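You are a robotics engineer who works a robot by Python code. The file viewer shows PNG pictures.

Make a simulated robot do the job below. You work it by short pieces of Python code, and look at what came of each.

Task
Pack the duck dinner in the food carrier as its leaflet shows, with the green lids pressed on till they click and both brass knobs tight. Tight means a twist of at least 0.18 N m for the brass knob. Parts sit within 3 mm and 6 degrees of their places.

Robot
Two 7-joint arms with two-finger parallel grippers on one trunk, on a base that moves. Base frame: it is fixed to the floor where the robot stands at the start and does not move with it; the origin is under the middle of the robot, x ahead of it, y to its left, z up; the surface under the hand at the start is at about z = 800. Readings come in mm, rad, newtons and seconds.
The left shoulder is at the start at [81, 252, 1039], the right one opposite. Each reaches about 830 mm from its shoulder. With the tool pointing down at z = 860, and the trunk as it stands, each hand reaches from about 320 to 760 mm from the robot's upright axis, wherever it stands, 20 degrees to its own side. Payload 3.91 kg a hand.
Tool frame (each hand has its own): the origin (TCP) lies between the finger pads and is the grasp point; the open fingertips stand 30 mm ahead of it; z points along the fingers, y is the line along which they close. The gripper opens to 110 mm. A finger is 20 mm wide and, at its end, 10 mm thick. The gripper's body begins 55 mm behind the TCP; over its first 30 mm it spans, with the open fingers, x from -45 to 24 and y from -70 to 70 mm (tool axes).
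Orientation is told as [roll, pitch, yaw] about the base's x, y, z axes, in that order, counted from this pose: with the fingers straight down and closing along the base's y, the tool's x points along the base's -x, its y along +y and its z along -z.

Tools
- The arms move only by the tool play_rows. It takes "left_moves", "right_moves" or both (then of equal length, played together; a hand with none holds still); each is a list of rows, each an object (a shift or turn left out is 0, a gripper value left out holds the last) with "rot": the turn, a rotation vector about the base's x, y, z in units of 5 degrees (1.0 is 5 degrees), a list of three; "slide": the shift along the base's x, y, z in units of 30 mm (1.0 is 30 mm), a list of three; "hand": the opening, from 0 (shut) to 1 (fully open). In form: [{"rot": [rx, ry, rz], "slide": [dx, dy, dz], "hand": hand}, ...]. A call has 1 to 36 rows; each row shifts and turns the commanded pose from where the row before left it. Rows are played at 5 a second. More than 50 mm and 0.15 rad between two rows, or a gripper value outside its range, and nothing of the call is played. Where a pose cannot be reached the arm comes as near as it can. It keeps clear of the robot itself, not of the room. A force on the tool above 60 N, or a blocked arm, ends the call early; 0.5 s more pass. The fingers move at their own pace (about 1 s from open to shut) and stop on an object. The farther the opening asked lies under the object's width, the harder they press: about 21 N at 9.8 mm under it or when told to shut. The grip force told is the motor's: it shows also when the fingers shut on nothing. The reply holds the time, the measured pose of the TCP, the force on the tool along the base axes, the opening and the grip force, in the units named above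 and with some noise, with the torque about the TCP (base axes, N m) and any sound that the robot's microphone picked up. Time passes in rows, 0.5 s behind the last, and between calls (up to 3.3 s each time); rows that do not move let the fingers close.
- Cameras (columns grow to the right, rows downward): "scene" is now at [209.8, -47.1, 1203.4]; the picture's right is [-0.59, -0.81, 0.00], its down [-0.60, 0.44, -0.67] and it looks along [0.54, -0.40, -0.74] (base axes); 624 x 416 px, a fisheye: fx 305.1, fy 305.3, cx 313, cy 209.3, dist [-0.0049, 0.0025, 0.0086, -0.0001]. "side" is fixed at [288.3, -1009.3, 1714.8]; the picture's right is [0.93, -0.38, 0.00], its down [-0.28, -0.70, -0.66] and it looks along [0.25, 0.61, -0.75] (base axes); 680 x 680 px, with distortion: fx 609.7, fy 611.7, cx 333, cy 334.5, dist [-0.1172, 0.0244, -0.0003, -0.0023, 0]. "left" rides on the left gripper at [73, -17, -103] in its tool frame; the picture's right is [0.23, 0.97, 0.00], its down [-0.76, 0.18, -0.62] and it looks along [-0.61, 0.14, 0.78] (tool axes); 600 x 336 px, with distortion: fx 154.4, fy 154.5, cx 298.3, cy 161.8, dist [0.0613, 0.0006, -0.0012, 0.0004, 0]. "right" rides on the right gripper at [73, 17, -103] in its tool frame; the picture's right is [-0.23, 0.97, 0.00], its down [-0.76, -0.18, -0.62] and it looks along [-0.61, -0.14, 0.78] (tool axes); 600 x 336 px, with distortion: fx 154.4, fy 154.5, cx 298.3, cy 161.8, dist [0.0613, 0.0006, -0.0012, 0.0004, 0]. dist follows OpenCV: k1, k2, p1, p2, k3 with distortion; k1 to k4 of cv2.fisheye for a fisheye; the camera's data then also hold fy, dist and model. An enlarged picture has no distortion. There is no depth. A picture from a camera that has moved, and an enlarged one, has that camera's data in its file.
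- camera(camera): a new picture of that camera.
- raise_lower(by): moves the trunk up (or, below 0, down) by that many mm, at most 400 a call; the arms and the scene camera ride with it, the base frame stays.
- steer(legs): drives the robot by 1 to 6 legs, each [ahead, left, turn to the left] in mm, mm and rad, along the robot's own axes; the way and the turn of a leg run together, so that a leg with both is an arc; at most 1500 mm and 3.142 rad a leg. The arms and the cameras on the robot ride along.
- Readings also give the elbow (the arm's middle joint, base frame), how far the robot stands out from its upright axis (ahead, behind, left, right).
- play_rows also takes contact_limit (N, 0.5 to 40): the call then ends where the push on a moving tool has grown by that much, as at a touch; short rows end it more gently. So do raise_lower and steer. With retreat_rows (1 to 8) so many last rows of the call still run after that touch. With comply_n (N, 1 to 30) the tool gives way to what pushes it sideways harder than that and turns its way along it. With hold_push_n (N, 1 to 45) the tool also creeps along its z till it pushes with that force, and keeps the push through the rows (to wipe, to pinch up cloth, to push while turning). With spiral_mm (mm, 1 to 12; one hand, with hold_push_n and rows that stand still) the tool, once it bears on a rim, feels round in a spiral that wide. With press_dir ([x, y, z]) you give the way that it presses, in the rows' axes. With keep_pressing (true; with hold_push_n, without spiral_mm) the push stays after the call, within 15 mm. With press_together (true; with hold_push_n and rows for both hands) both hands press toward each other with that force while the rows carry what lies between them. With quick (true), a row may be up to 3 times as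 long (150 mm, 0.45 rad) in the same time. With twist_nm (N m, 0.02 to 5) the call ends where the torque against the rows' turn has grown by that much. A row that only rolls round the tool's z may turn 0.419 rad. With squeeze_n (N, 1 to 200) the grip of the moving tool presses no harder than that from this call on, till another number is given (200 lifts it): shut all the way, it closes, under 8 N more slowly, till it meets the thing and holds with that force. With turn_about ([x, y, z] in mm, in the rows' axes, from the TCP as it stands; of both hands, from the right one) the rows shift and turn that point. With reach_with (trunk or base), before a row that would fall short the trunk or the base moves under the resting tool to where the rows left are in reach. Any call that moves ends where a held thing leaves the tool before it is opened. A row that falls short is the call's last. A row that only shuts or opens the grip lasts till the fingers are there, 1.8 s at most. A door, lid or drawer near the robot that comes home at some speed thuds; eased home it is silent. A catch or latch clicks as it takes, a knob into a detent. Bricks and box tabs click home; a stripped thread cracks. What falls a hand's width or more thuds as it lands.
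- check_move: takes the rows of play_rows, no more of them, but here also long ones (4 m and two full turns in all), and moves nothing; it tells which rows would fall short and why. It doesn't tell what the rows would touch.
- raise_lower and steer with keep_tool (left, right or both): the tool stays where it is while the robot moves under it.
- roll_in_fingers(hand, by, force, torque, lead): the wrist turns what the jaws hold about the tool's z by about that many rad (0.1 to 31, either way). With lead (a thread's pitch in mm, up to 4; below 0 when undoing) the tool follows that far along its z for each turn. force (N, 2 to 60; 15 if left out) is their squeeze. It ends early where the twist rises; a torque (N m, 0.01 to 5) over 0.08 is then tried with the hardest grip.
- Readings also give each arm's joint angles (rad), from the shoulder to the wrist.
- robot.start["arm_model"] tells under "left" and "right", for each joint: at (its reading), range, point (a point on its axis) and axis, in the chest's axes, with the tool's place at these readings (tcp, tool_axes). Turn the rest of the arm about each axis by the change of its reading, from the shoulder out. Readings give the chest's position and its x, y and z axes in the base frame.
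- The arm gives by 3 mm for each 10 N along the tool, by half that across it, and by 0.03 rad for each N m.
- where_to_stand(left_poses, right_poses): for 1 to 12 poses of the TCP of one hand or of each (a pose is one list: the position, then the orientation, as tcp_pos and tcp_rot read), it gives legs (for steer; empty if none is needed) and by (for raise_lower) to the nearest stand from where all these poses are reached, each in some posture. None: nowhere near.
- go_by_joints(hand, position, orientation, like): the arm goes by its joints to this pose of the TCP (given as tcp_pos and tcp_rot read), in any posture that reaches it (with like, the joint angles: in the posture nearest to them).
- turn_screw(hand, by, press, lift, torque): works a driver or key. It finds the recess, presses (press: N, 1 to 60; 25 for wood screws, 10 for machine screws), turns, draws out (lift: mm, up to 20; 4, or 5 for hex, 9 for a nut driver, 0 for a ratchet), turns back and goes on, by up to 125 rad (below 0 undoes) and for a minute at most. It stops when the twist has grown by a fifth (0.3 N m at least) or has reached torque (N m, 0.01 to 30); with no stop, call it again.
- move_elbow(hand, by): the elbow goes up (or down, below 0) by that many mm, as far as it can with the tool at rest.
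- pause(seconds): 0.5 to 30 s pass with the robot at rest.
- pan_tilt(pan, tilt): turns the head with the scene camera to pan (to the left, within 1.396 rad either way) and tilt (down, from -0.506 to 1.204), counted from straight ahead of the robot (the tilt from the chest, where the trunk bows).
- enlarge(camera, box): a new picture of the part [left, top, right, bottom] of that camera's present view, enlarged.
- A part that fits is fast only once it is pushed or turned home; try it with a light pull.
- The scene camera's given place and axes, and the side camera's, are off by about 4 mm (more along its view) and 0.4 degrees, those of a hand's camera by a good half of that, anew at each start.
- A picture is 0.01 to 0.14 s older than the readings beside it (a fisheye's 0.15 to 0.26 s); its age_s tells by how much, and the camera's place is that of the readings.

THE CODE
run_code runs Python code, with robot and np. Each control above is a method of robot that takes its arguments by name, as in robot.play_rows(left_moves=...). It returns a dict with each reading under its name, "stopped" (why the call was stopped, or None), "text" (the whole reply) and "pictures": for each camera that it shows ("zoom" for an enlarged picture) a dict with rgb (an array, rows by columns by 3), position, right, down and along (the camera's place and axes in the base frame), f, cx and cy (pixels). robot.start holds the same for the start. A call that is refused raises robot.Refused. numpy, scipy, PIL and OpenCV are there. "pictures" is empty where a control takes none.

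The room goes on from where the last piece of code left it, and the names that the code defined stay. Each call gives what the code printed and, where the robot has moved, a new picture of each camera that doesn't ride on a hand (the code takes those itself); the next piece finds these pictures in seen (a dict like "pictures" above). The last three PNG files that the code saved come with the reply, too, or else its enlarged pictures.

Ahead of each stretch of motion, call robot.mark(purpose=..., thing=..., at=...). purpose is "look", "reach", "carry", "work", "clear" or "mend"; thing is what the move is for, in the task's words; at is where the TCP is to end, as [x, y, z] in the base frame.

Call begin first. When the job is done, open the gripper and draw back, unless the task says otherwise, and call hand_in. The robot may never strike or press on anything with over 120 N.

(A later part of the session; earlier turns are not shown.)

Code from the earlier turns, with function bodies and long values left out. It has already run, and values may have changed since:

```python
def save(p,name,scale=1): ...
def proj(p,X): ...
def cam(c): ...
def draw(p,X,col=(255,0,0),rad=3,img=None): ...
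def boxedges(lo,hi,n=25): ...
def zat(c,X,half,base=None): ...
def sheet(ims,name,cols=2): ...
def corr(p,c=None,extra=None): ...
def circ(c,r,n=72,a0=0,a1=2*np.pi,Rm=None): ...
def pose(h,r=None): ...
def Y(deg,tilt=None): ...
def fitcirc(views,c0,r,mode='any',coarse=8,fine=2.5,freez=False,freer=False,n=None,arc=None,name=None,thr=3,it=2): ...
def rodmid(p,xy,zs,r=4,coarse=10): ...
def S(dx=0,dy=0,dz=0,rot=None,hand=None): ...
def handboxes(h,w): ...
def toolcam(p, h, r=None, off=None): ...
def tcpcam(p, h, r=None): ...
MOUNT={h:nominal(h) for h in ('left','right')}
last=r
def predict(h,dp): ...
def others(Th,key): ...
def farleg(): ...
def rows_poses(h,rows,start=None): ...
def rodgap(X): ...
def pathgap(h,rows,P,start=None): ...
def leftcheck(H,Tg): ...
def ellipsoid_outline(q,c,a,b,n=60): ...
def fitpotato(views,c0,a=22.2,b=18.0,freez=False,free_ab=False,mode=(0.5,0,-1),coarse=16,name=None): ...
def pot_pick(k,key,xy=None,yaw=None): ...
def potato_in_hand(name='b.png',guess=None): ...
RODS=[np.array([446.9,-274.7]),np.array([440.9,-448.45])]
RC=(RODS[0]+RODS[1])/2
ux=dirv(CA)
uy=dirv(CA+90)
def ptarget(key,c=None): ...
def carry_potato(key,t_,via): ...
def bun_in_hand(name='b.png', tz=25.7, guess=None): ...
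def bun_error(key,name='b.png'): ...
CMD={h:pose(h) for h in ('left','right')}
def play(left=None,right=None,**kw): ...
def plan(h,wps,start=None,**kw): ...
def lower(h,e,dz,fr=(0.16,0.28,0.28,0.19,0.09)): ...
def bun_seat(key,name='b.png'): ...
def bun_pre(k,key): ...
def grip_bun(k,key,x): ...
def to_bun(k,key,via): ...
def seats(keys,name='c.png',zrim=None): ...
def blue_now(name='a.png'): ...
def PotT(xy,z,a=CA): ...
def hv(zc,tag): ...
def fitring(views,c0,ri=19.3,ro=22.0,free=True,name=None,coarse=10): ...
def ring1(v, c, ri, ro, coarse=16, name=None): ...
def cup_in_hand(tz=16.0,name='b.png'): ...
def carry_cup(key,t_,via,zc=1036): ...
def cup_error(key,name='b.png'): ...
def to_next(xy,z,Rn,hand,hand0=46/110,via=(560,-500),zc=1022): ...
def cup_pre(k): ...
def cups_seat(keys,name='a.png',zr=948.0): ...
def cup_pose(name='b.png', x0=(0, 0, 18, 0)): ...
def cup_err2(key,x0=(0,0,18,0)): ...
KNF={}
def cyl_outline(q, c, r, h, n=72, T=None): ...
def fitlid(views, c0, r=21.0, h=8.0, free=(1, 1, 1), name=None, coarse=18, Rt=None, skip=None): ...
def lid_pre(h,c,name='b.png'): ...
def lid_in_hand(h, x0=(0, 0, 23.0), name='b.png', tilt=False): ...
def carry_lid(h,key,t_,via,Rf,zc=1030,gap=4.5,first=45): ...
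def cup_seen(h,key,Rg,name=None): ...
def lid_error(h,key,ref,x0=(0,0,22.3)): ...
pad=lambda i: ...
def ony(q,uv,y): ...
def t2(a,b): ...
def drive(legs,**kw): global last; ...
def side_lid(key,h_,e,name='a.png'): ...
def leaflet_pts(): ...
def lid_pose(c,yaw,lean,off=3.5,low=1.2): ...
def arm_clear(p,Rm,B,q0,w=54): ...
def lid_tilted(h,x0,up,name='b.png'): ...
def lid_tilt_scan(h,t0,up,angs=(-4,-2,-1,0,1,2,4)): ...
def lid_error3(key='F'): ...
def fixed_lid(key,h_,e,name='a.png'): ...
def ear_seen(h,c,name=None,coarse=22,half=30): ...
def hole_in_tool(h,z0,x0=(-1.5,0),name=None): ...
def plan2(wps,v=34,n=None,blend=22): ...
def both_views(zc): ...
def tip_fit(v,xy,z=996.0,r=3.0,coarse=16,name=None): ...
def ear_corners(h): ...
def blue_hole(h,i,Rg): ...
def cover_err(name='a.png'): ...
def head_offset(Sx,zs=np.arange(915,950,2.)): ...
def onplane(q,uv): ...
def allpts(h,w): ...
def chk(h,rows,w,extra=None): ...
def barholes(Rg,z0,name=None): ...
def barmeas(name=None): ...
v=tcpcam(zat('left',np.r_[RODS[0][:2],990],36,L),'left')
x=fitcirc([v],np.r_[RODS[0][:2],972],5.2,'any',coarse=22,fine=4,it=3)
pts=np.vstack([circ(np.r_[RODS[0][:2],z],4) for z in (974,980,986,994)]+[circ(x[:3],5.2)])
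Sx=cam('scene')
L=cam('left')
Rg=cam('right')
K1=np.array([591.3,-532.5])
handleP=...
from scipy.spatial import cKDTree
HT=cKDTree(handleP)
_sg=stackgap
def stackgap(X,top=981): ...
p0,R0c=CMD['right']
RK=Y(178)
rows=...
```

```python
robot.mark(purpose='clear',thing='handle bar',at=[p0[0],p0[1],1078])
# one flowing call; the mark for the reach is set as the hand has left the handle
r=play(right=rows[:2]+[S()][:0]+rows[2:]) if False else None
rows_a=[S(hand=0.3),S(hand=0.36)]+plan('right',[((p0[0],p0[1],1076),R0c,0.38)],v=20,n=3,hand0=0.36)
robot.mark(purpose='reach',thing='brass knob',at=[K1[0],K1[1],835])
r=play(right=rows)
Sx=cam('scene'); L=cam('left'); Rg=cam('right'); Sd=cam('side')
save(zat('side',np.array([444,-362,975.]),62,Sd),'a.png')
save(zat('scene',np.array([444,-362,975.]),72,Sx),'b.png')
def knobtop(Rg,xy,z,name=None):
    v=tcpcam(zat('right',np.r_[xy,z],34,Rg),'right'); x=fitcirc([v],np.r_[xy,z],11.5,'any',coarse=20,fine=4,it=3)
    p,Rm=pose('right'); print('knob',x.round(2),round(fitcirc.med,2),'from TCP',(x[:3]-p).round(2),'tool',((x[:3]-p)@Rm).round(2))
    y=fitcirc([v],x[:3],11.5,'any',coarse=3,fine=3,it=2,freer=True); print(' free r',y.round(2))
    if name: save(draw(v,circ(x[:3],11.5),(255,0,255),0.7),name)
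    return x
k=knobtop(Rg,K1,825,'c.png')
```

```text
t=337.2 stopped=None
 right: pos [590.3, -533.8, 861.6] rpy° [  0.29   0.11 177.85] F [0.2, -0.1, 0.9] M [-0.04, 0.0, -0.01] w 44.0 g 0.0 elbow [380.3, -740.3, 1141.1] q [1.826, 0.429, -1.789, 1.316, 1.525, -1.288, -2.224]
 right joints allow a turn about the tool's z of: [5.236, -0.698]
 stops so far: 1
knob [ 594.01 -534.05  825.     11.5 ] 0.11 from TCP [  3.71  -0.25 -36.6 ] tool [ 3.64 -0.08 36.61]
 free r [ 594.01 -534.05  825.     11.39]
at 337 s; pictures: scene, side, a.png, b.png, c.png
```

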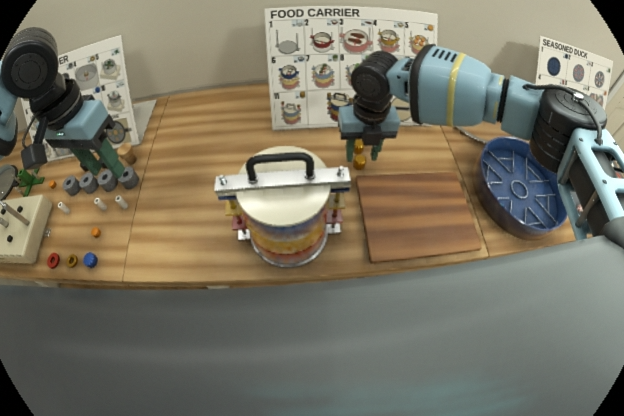

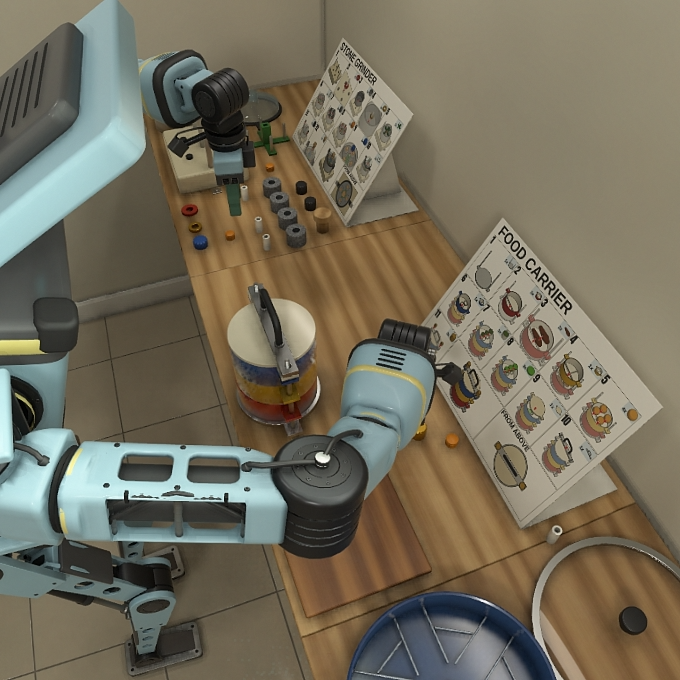

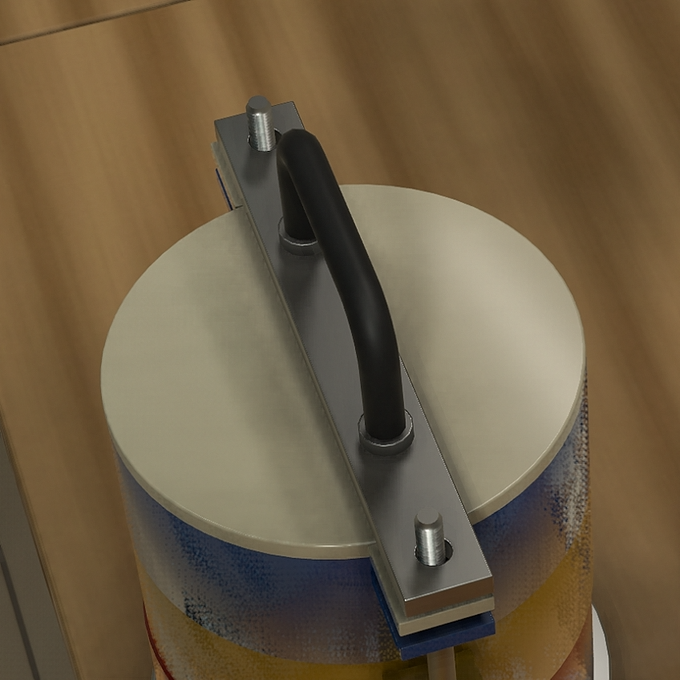

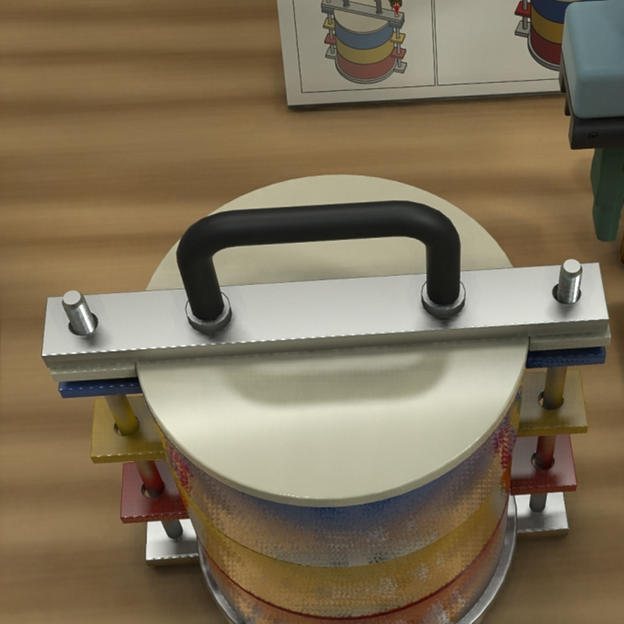

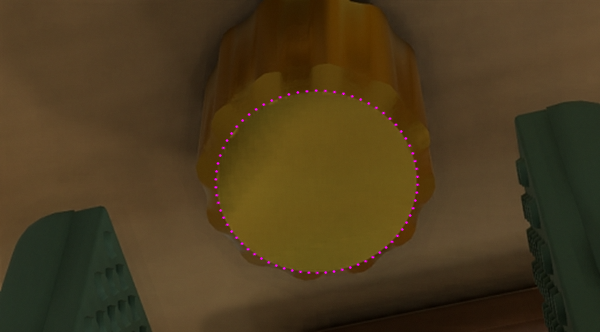

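```python
v1=toolcam(zat('right',np.r_[594,-534,825],34,Rg),'right'); v2=toolcam(zat('right',np.r_[641,-540,825],44,Rg),'right')
for z in (36.6,37.6,38.6,39.6):
    a=fitcirc([v1],np.r_[3.4,0,z],11.5,'any',coarse=15,fine=3,it=3,freer=True); b=fitcirc([v2],np.r_[50.5,4.5,z],11.5,'any',coarse=25,fine=3,it=3,freer=True)
    print(z,a.round(2),b.round(2),np.linalg.norm((a-b)[:2]).round(2),round(fitcirc.med,2))
print(np.linalg.norm((KNF[1]-KNF[2])[:2]))
print(CMD['right'][0],pose('right')[0], Rg['position']-tcpcam(Rg,'right')['position'])
save(draw(v2,circ(b[:3],b[3]),(255,0,255),0.7),'a.png',2)
```

```text
36.6 [ 3.59 -0.09 36.6  11.42] [50.54  4.56 36.6  11.41] 47.18 0.01
37.6 [ 3.07 -0.2  37.6  11.5 ] [50.36  4.48 37.6  11.5 ] 47.52 0.01
38.6 [ 2.56 -0.31 38.6  11.58] [50.19  4.41 38.6  11.58] 47.86 0.01
39.6 [ 2.04 -0.42 39.6  11.66] [50.01  4.33 39.6  11.66] 48.2 0.01
47.49416694429064
[ 591.   -532.89  863.98] [ 590.3 -533.8  861.6] [-4.58  0.16  0.58]
at 337 s; pictures: a.png
```

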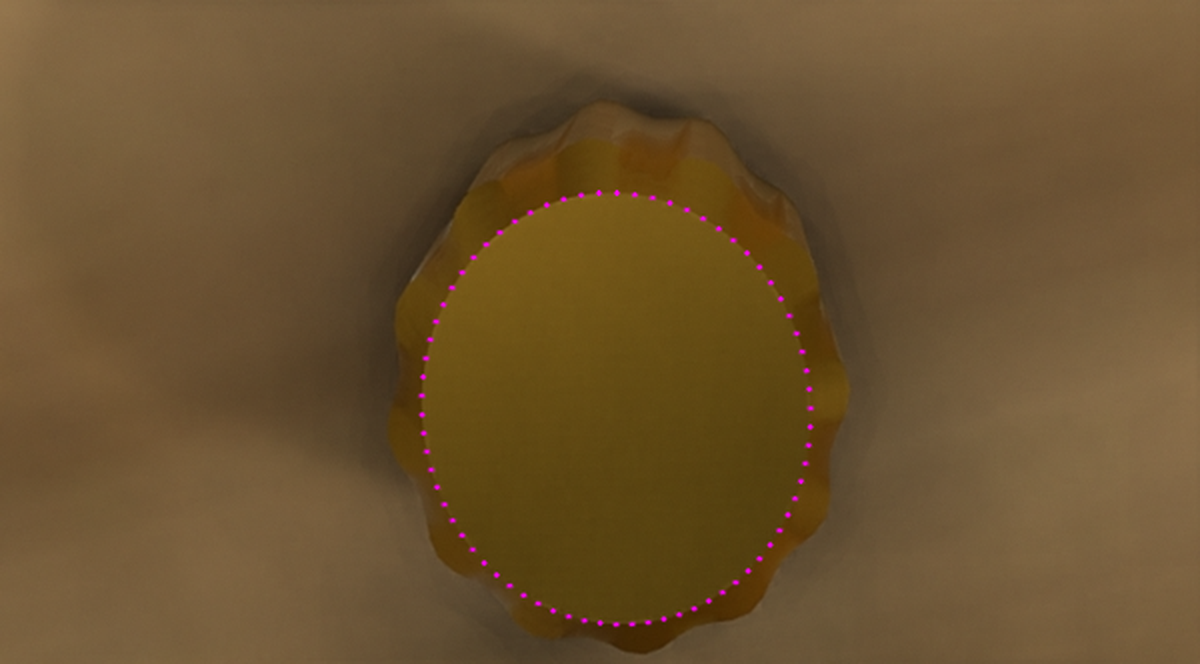

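```python
print(MOUNT['right'])
p,Rm=pose('right')
v=toolcam(zat('right',p+Rm@np.r_[0,0,25],52,Rg),'right')
w=last['right_width']/2
pts=np.vstack([boxedges([-10,s*w,10],[10,s*(w+10),30],30) if s>0 else boxedges([-10,-(w+10),10],[10,-w,30],30) for s in (1,-1)])
save(draw(v,pts,(255,0,255),0.5),'a.png',2)
print((Rg['position']-p)@Rm)
```

```text
(array([  75.6 ,   15.45, -103.09]), array([[-0.23,  0.97, -0.01],
       [-0.76, -0.18, -0.62],
       [-0.61, -0.14,  0.78]]))
[  71.02   15.47 -103.68]
at 337 s; pictures: a.png
```

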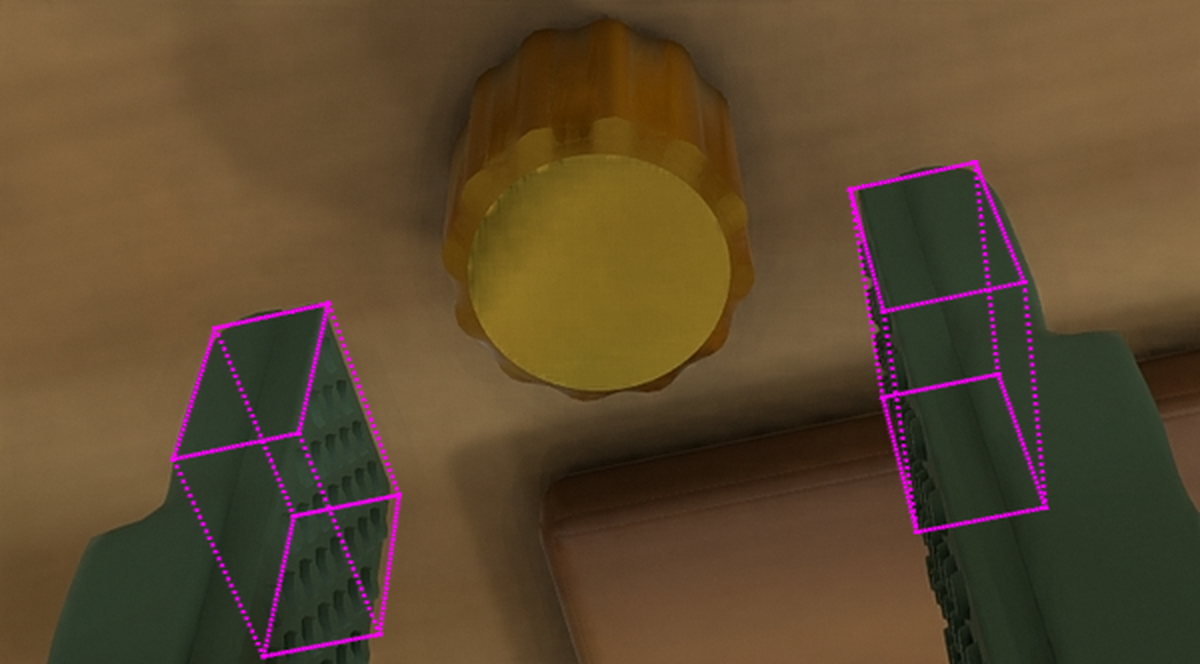

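```python
rows=lower('right',(2.9,0.1),28)
for i,rw in enumerate(rows): rw['hand']=0.4-0.06*(i+1)/5
r=play(right=rows,contact_limit=8)
def knob_tool(z0,x0=(0,0),name=None,Rg=None):
    Rg=Rg or cam('right'); p,Rm=pose('right'); v=toolcam(zat('right',p+Rm@np.r_[x0,z0],36,Rg),'right')
    a=fitcirc([v],np.r_[x0,z0],11.5,'any',coarse=20,fine=3,it=3,freer=True); t=MOUNT['right'][0]
    c=t+(a[:3]-t)*11.5/a[3]; print('knob top in tool',c.round(2),'raw',a.round(2),round(fitcirc.med,2))
    if name: save(draw(v,circ(a[:3],a[3]),(255,0,255),0.7),name,2)
    return c
kt=knob_tool(9.6,name='a.png')
```

```text
t=339.1 stopped=None
 right: pos [592.1, -530.2, 836.8] rpy° [  0.29   0.   177.85] F [-0.1, 0.0, 0.5] M [-0.03, 0.02, 0.0] w 37.3 g 0.0 elbow [376.6, -729.5, 1126.2] q [1.777, 0.401, -1.791, 1.25, 1.504, -1.255, -2.251]
 right joints allow a turn about the tool's z of: [5.236, -0.698]
 stops so far: 1
knob top in tool [-1.12  0.34 11.73] raw [ 0.3   0.62  9.6  11.29] 0.02
at 339 s; pictures: scene, side, a.png
```

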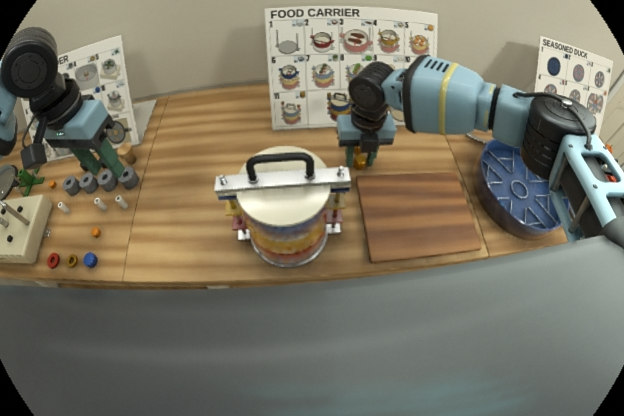

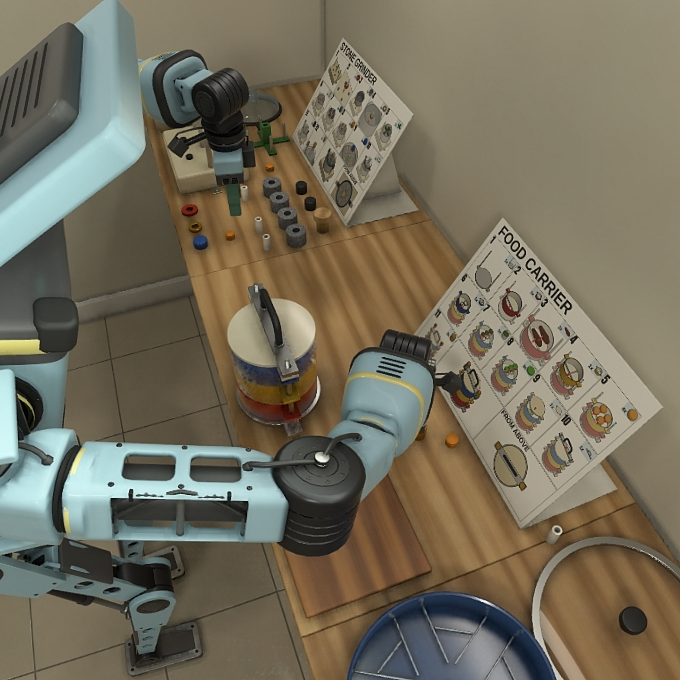

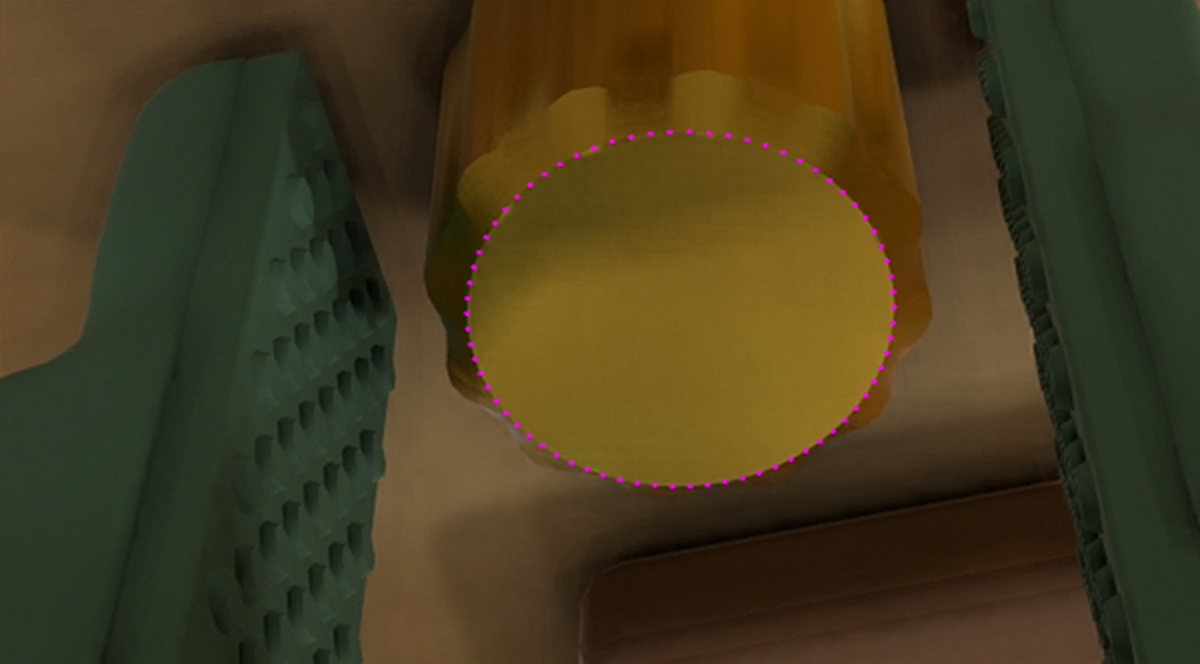

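```python
r=play(right=[S(-0.7,-0.2,-1.5,hand=0.31),S(hand=0),S()])
kt=knob_tool(10,name='a.png')
```

```text
t=340.0 stopped=None
 right: pos [593.3, -532.2, 835.7] rpy° [  0.29   0.   177.85] F [0.3, 0.2, 0.2] M [-0.01, 0.01, 0.02] w 25.7 g 21.3 elbow [376.6, -729.5, 1126.2] q [1.775, 0.401, -1.792, 1.248, 1.504, -1.253, -2.251]
 left_mean force: [0.2, -0.27, -0.13]
 right_mean force: [-0.05, -0.4, -0.02]
 right joints allow a turn about the tool's z of: [5.236, -0.698]
 stops so far: 1
knob top in tool [-1.26 -0.1  11.  ] raw [-0.59  0.04 10.   11.4 ] 0.03
at 340 s; pictures: scene, side, a.png
```

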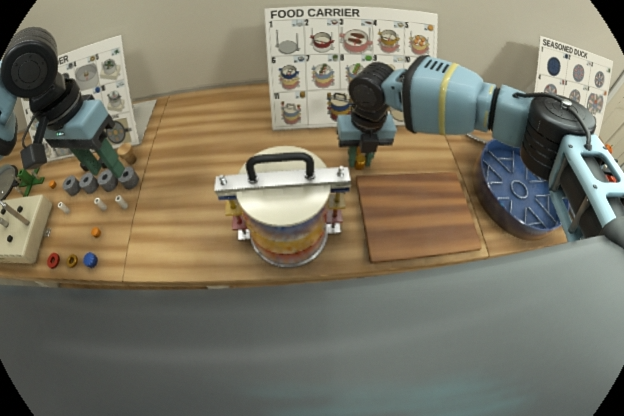

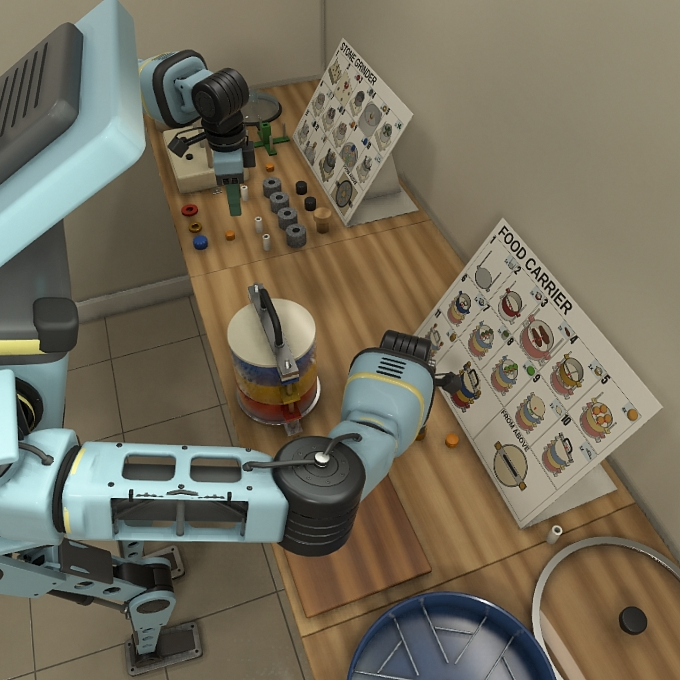

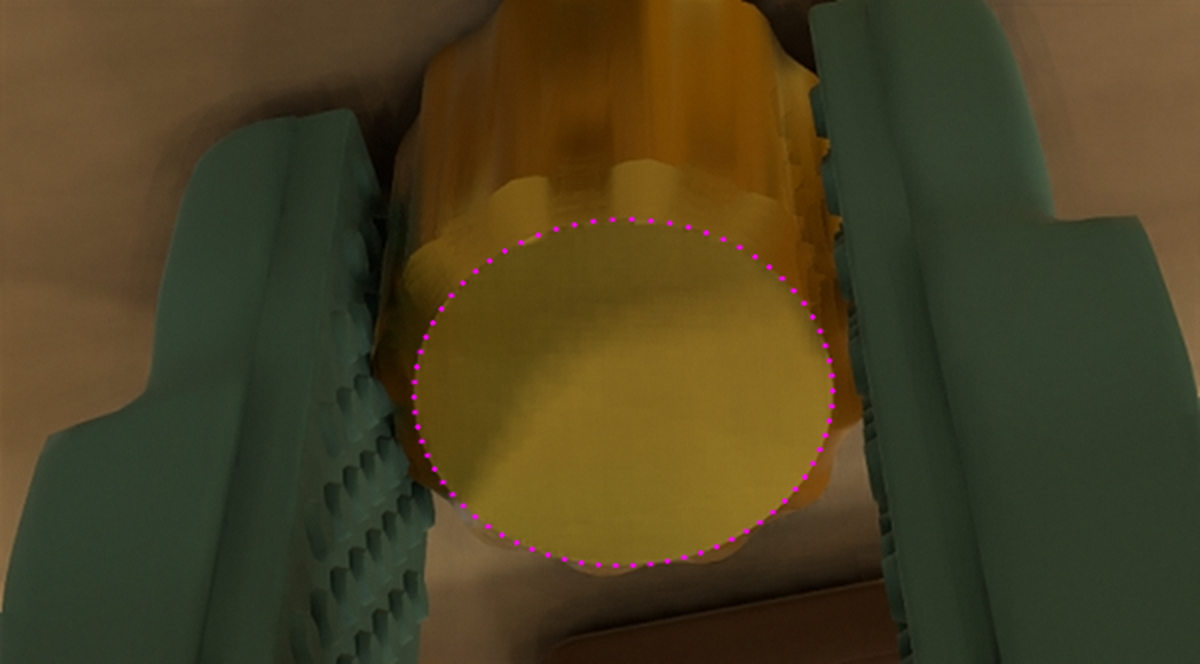

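```python
knobP=np.vstack([circ(np.r_[kt[:2],z],14,24) for z in (11,24,36.7)])
RK2=Y(225); rodR=np.array([441.4,-448.4])
tgt=rodR-(RK2@np.r_[kt[:2],0])[:2]
p0,R0c=CMD['right']
rows=plan('right',[((p0[0],p0[1],875),R0c,None),((550,-510,1040),Y(200),None),((tgt[0]+15,tgt[1]-8,1072),RK2,None),((tgt[0],tgt[1],1066),RK2,None)],v=34,w=0.13,blend=24)
print(len(rows),tgt); chk('right',rows,27,knobP); t_=robot.check_move(right_moves=rows)['text']; print(t_)
P=np.vstack([allpts('right',27),knobP]); g=[stackgap(P@T[:3,:3].T+T[:3,3]) for T in rows_poses('right',rows,CMD['right'])]
if min(g)>20 and 'every row' in t_:
    robot.mark(purpose='carry',thing='brass knob',at=[tgt[0],tgt[1],1030])
    r=play(right=rows)
    Sx=cam('scene'); L=cam('left'); Rg=cam('right')
    sheet([zat('right',np.r_[rodR,1000],50,Rg),zat('left',np.r_[rodR,1010],30,L)],'a.png',1)
    save(zat('scene',np.r_[rodR,1015],36,Sx),'b.png')
```

```text
12 [ 442.36 -447.58]
right stack [96. 94. 85. 76. 76. 82. 84. 68. 51. 37. 17. 13.] 
 leaflet [104. 119. 140. 163. 186. 208. 230. 257. 285. 312. 334. 342.] 
 forearm [107, 117, 130, 141, 157, 175, 192, 196, 196, 197, 196, 192] q end [ 2.15  0.46 -1.58  1.92  1.77 -1.58 -2.49] 9.913719861859013e-07
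every row is in reach
at 340 s; pictures: scene, side
```

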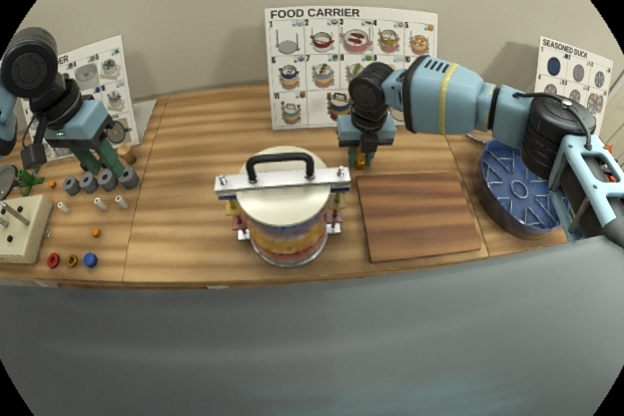

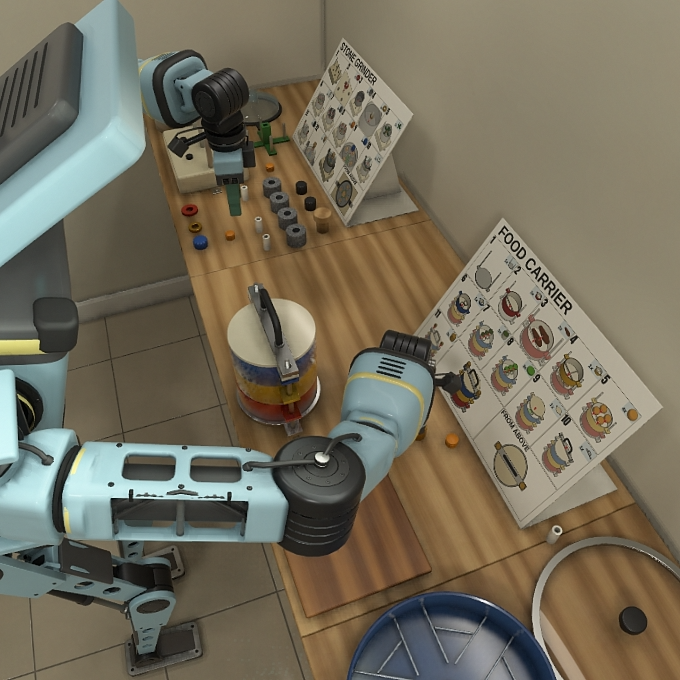

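```python
Rg=cam('right'); p,Rm=pose('right')
v=toolcam(zat('right',p+Rm@np.r_[0,0,-5],80,Rg),'right')
b=handboxes('right',25.7)
save(draw(v,np.vstack([boxedges(lo,hi,40) for lo,hi in b[:6]]),(255,0,255),0.4),'a.png',2)
save(v,'b.png',2)
Sx=cam('scene'); save(zat('scene',p+[0,0,15],28,Sx),'c.png')
```

```text
at 340 s; pictures: a.png, b.png, c.png
```

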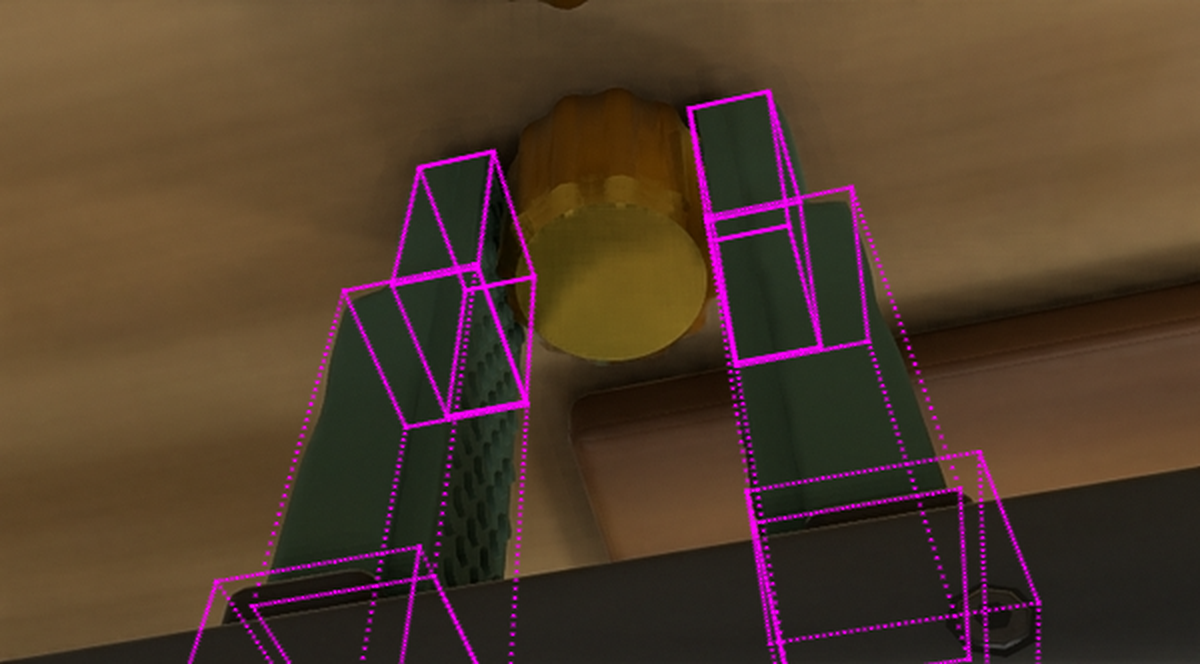

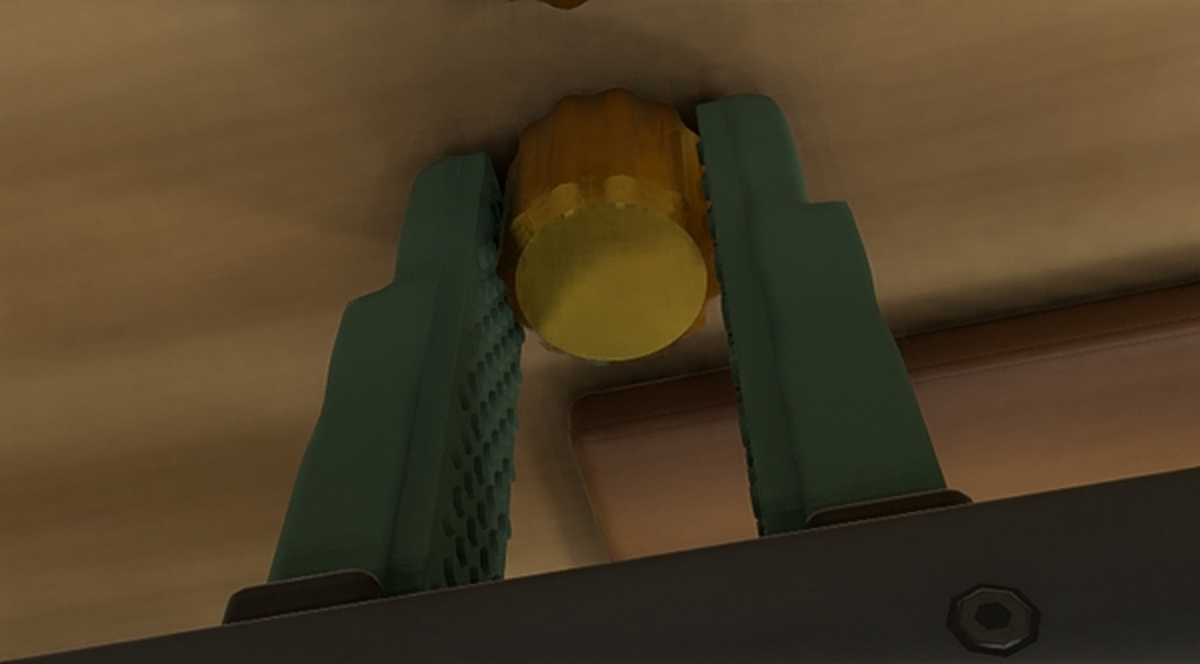

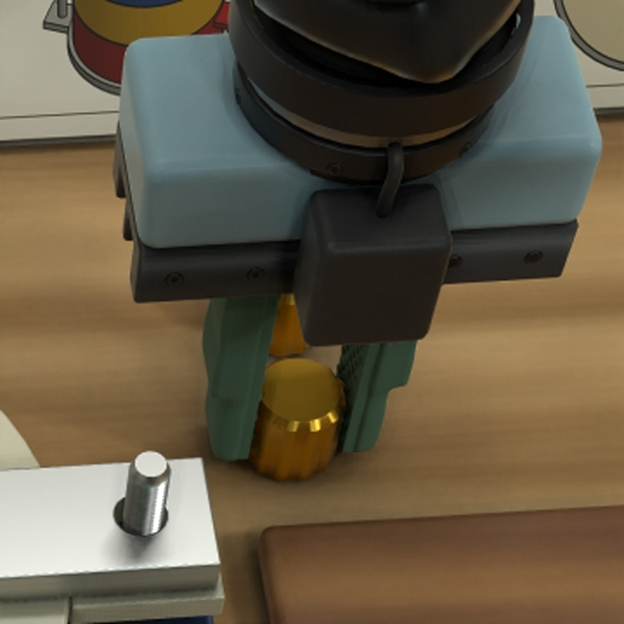

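```python
robot.mark(purpose='carry',thing='brass knob',at=[tgt[0],tgt[1],1030])
r=play(right=rows)
Sx=cam('scene'); L=cam('left'); Rg=cam('right')
sheet([zat('right',np.r_[rodR,1000],50,Rg),zat('left',np.r_[rodR,1010],30,L)],'a.png',1)
save(zat('scene',np.r_[rodR,1015],36,Sx),'b.png')
```

```text
t=342.9 stopped=None
 right: pos [441.0, -446.7, 1066.7] rpy° [   0.06    0.17 -135.22] F [-0.7, 0.6, -1.3] M [-0.03, -0.02, 0.02] w 25.7 g 20.7 elbow [369.3, -749.3, 1251.2] q [2.11, 0.459, -1.593, 1.918, 1.744, -1.567, -2.491]
 right joints allow a turn about the tool's z of: [5.934, -0.524]
 stops so far: 1
at 343 s; pictures: scene, side, a.png, b.png
```

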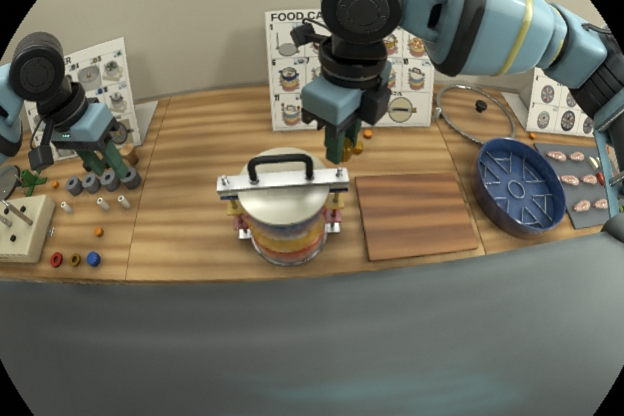

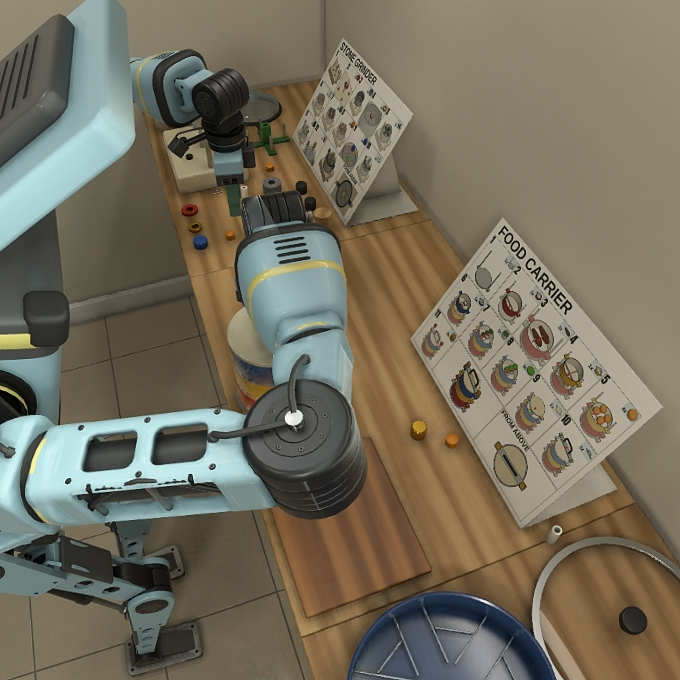

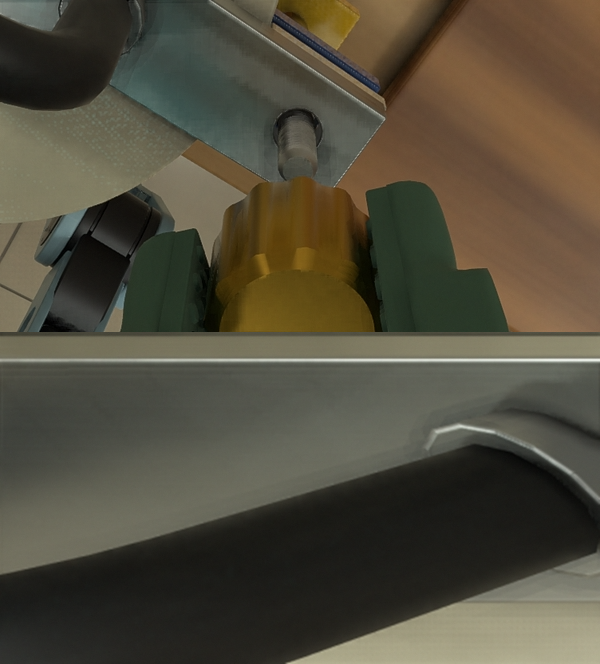

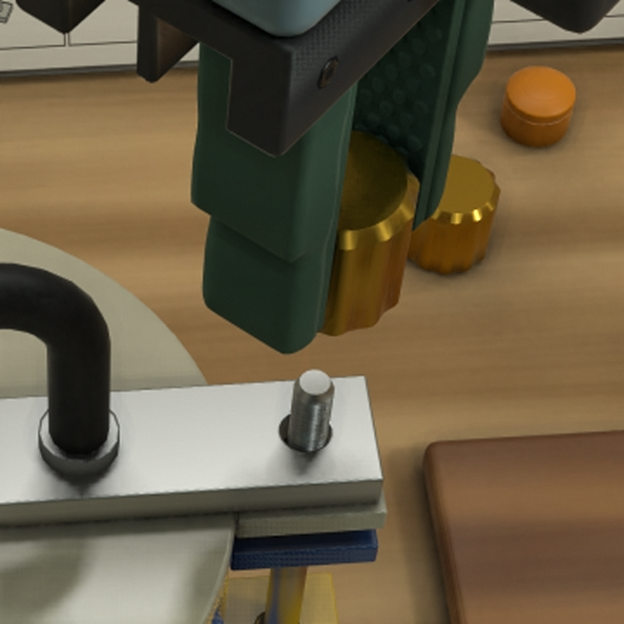

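```python
p,Rm=pose('right')
kt=knob_tool(11,kt[:2])
v=tcpcam(zat('right',np.r_[rodR,982],26,Rg),'right')
hh=fitcirc([v],np.r_[rodR,980],5.3,'dark_in',coarse=25,fine=4,it=3); print('bar hole',hh.round(2),fitcirc.med)
rm=rodmid(v,hh[:2],np.linspace(983,992,8),coarse=14); print(rm, 'rod-hole across',rm[1]-rm[0]@hh[:2])
kb=p+Rm@np.r_[kt[:2],36.6]; print('knob bottom',kb.round(2))
im1=draw(v,np.vstack([circ(hh[:3],5.3),circ(np.r_[hh[:2]+rm[0]*(rm[1]-rm[0]@hh[:2]),994.5],4)]),(255,0,255),0.6)
zs=zat('scene',np.r_[rodR,1015],36,Sx)
t=fitcirc([zs],np.r_[rodR,996],3,'any',coarse=30,fine=4,it=3); h2=fitcirc([zs],np.r_[t[:2],980],5.2,'dark_in',coarse=10,fine=4,it=3); print('head tip',t.round(2),'hole',h2.round(2))
ktop=p+Rm@kt; k2=fitcirc([zs],ktop+np.r_[t[:2]-hh[:2],0],11.5,'any',coarse=8,fine=3,it=3); print('head knob top',k2.round(2),fitcirc.med)
im2=draw(corr(zs),np.vstack([circ(t[:3],3),circ(h2[:3],5.2),circ(k2[:3],11.5)]),(255,0,255),0.6)
save(im1,'a.png',2); save(im2,'b.png',2)
```

```text
knob top in tool [-1.04 -0.04 10.58] raw [-1.32 -0.1  11.   11.54] 0.02
bar hole [ 441.21 -448.55  980.      5.3 ] 0.04304069627682905
(array([-0.56,  0.83]), np.float64(-618.9029399121594), np.float64(-2.500000000000041), np.float64(0.11317564481484392)) rod-hole across 0.26711384140719474
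knob bottom [ 440.34 -447.35 1030.1 ]
head tip [ 442.21 -449.11  996.      3.  ] hole [ 442.32 -448.62  980.      5.2 ]
head knob top [ 439.15 -447.5  1056.11   11.5 ] 0.07598105953094425
at 343 s; pictures: a.png, b.png
```

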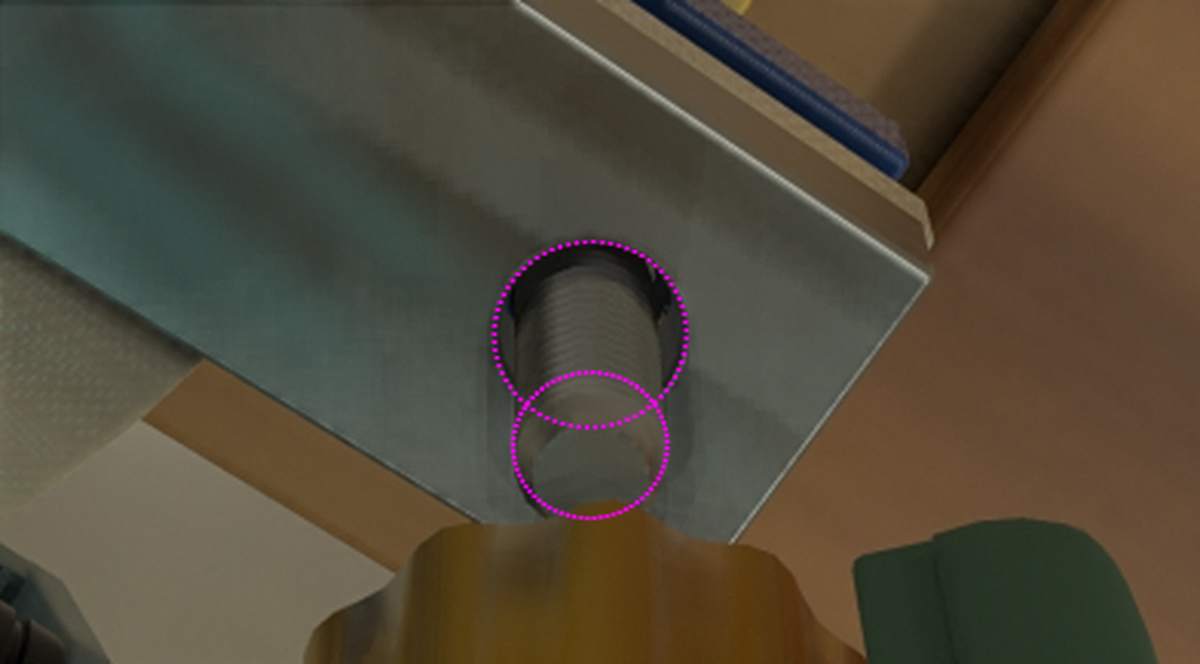

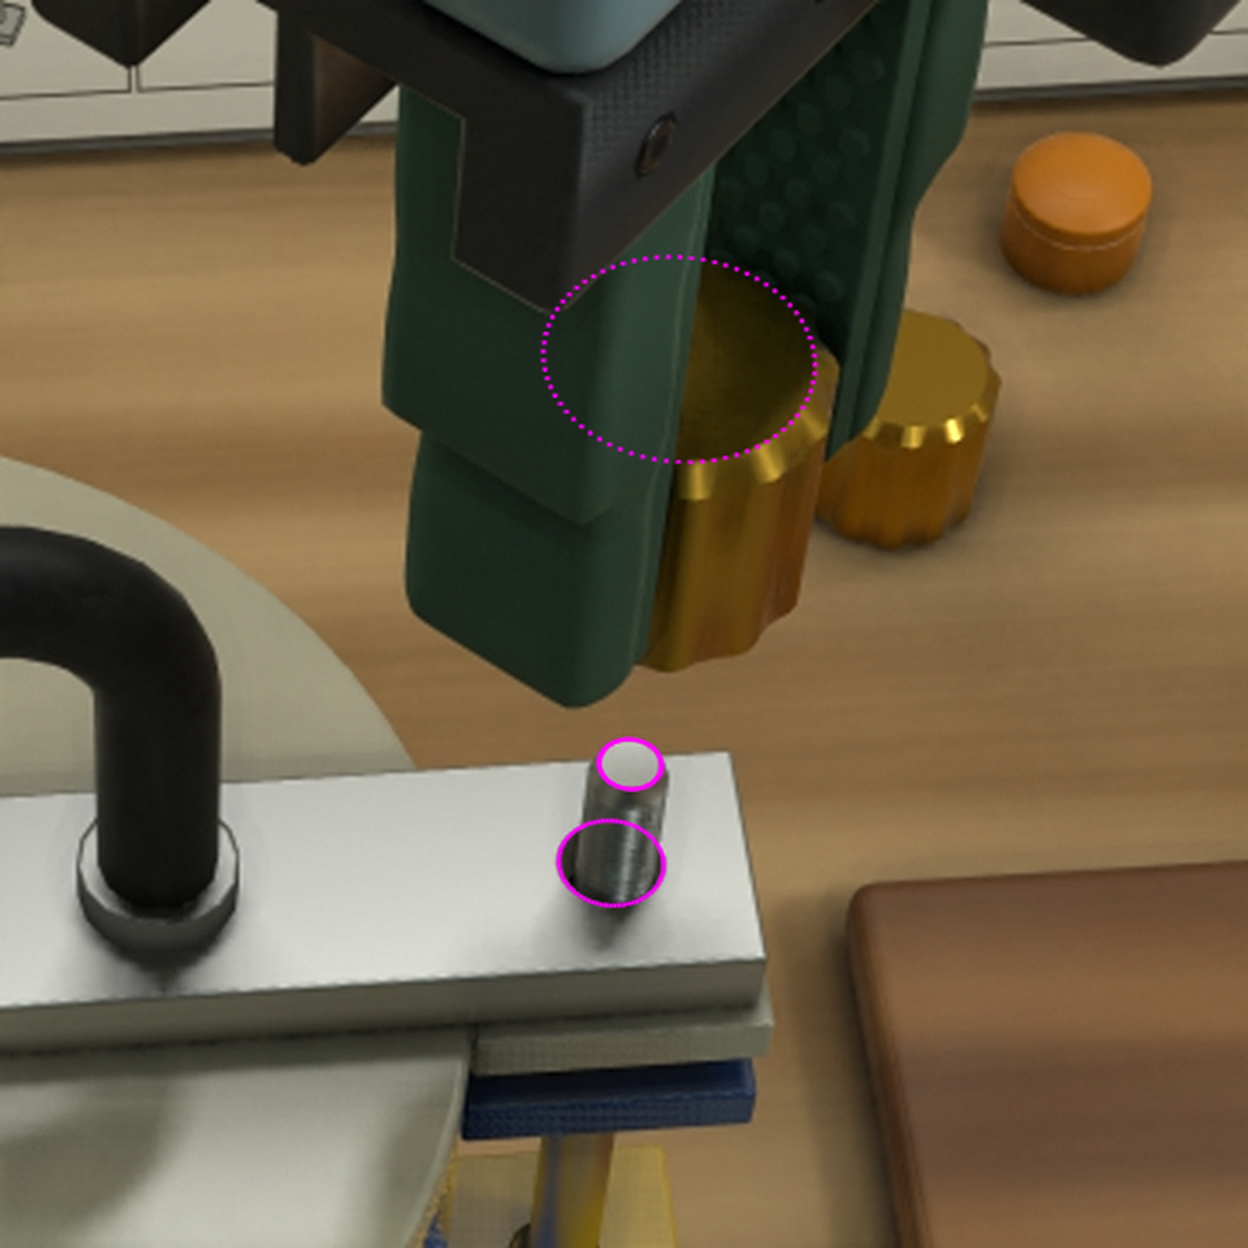

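```python
from scipy.ndimage import map_coordinates, gaussian_filter1d
def rect(q,c,z,half=32,res=0.1):
    s=np.arange(-half,half+1e-6,res); A,B=np.meshgrid(s,s)
    X=np.c_[c[0]+A.ravel()*ux[0]+B.ravel()*uy[0],c[1]+A.ravel()*ux[1]+B.ravel()*uy[1],np.full(A.size,z)]
    uv=proj(q,X); return np.stack([map_coordinates(q['rgb'][...,k].astype(float),[uv[:,1],uv[:,0]],order=1) for k in range(3)],-1).reshape(A.shape+(3,)).astype(np.uint8)
vA=tcpcam(zat('right',np.r_[rodR,982],44,Rg),'right'); refR=rect(vA,(440.9,-448.8),980)
r=play(right=lower('right',(0.9,-1.1),30),contact_limit=5)
Sx=cam('scene'); Rg=cam('right'); p,Rm=pose('right')
vB=tcpcam(zat('right',np.r_[rodR,982],56,Rg),'right'); kb=p+Rm@np.r_[kt[:2],36.6]; print(kb)
now=rect(vB,kb[:2],980)
sheet([refR[::-1],now[::-1]],'a.png')
zs=zat('scene',np.r_[rodR,1005],32,Sx)
ktop=p+Rm@kt; k2=fitcirc([zs],ktop+np.r_[0.5,-0.3,0],11.5,'any',coarse=8,fine=3,it=3); print('head knob top',k2.round(2),fitcirc.med)
h2=fitcirc([zs],np.r_[442.3,-448.6,980],5.2,'dark_in',coarse=10,fine=4,it=3); print('hole',h2.round(2),fitcirc.med)
save(draw(corr(zs),np.vstack([circ(h2[:3],5.2),circ(k2[:3],11.5)]),(255,0,255),0.6),'b.png',2)
```

```text
t=344.5 stopped=None
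 right: pos [442.6, -447.9, 1036.2] rpy° [   0.06    0.17 -135.22] F [0.6, 0.0, -0.7] M [-0.02, 0.05, -0.01] w 25.7 g 21.5 elbow [372.2, -751.0, 1232.7] q [2.056, 0.466, -1.625, 1.934, 1.681, -1.532, -2.485]
 right joints allow a turn about the tool's z of: [5.934, -0.524]
 stops so far: 1
[ 441.94 -448.55  999.6 ]
head knob top [ 441.71 -448.92 1025.61   11.5 ] 0.0702365299302894
hole [ 441.25 -450.42  980.      5.2 ] 0.19360484933199018
at 345 s; pictures: scene, side, a.png, b.png
```

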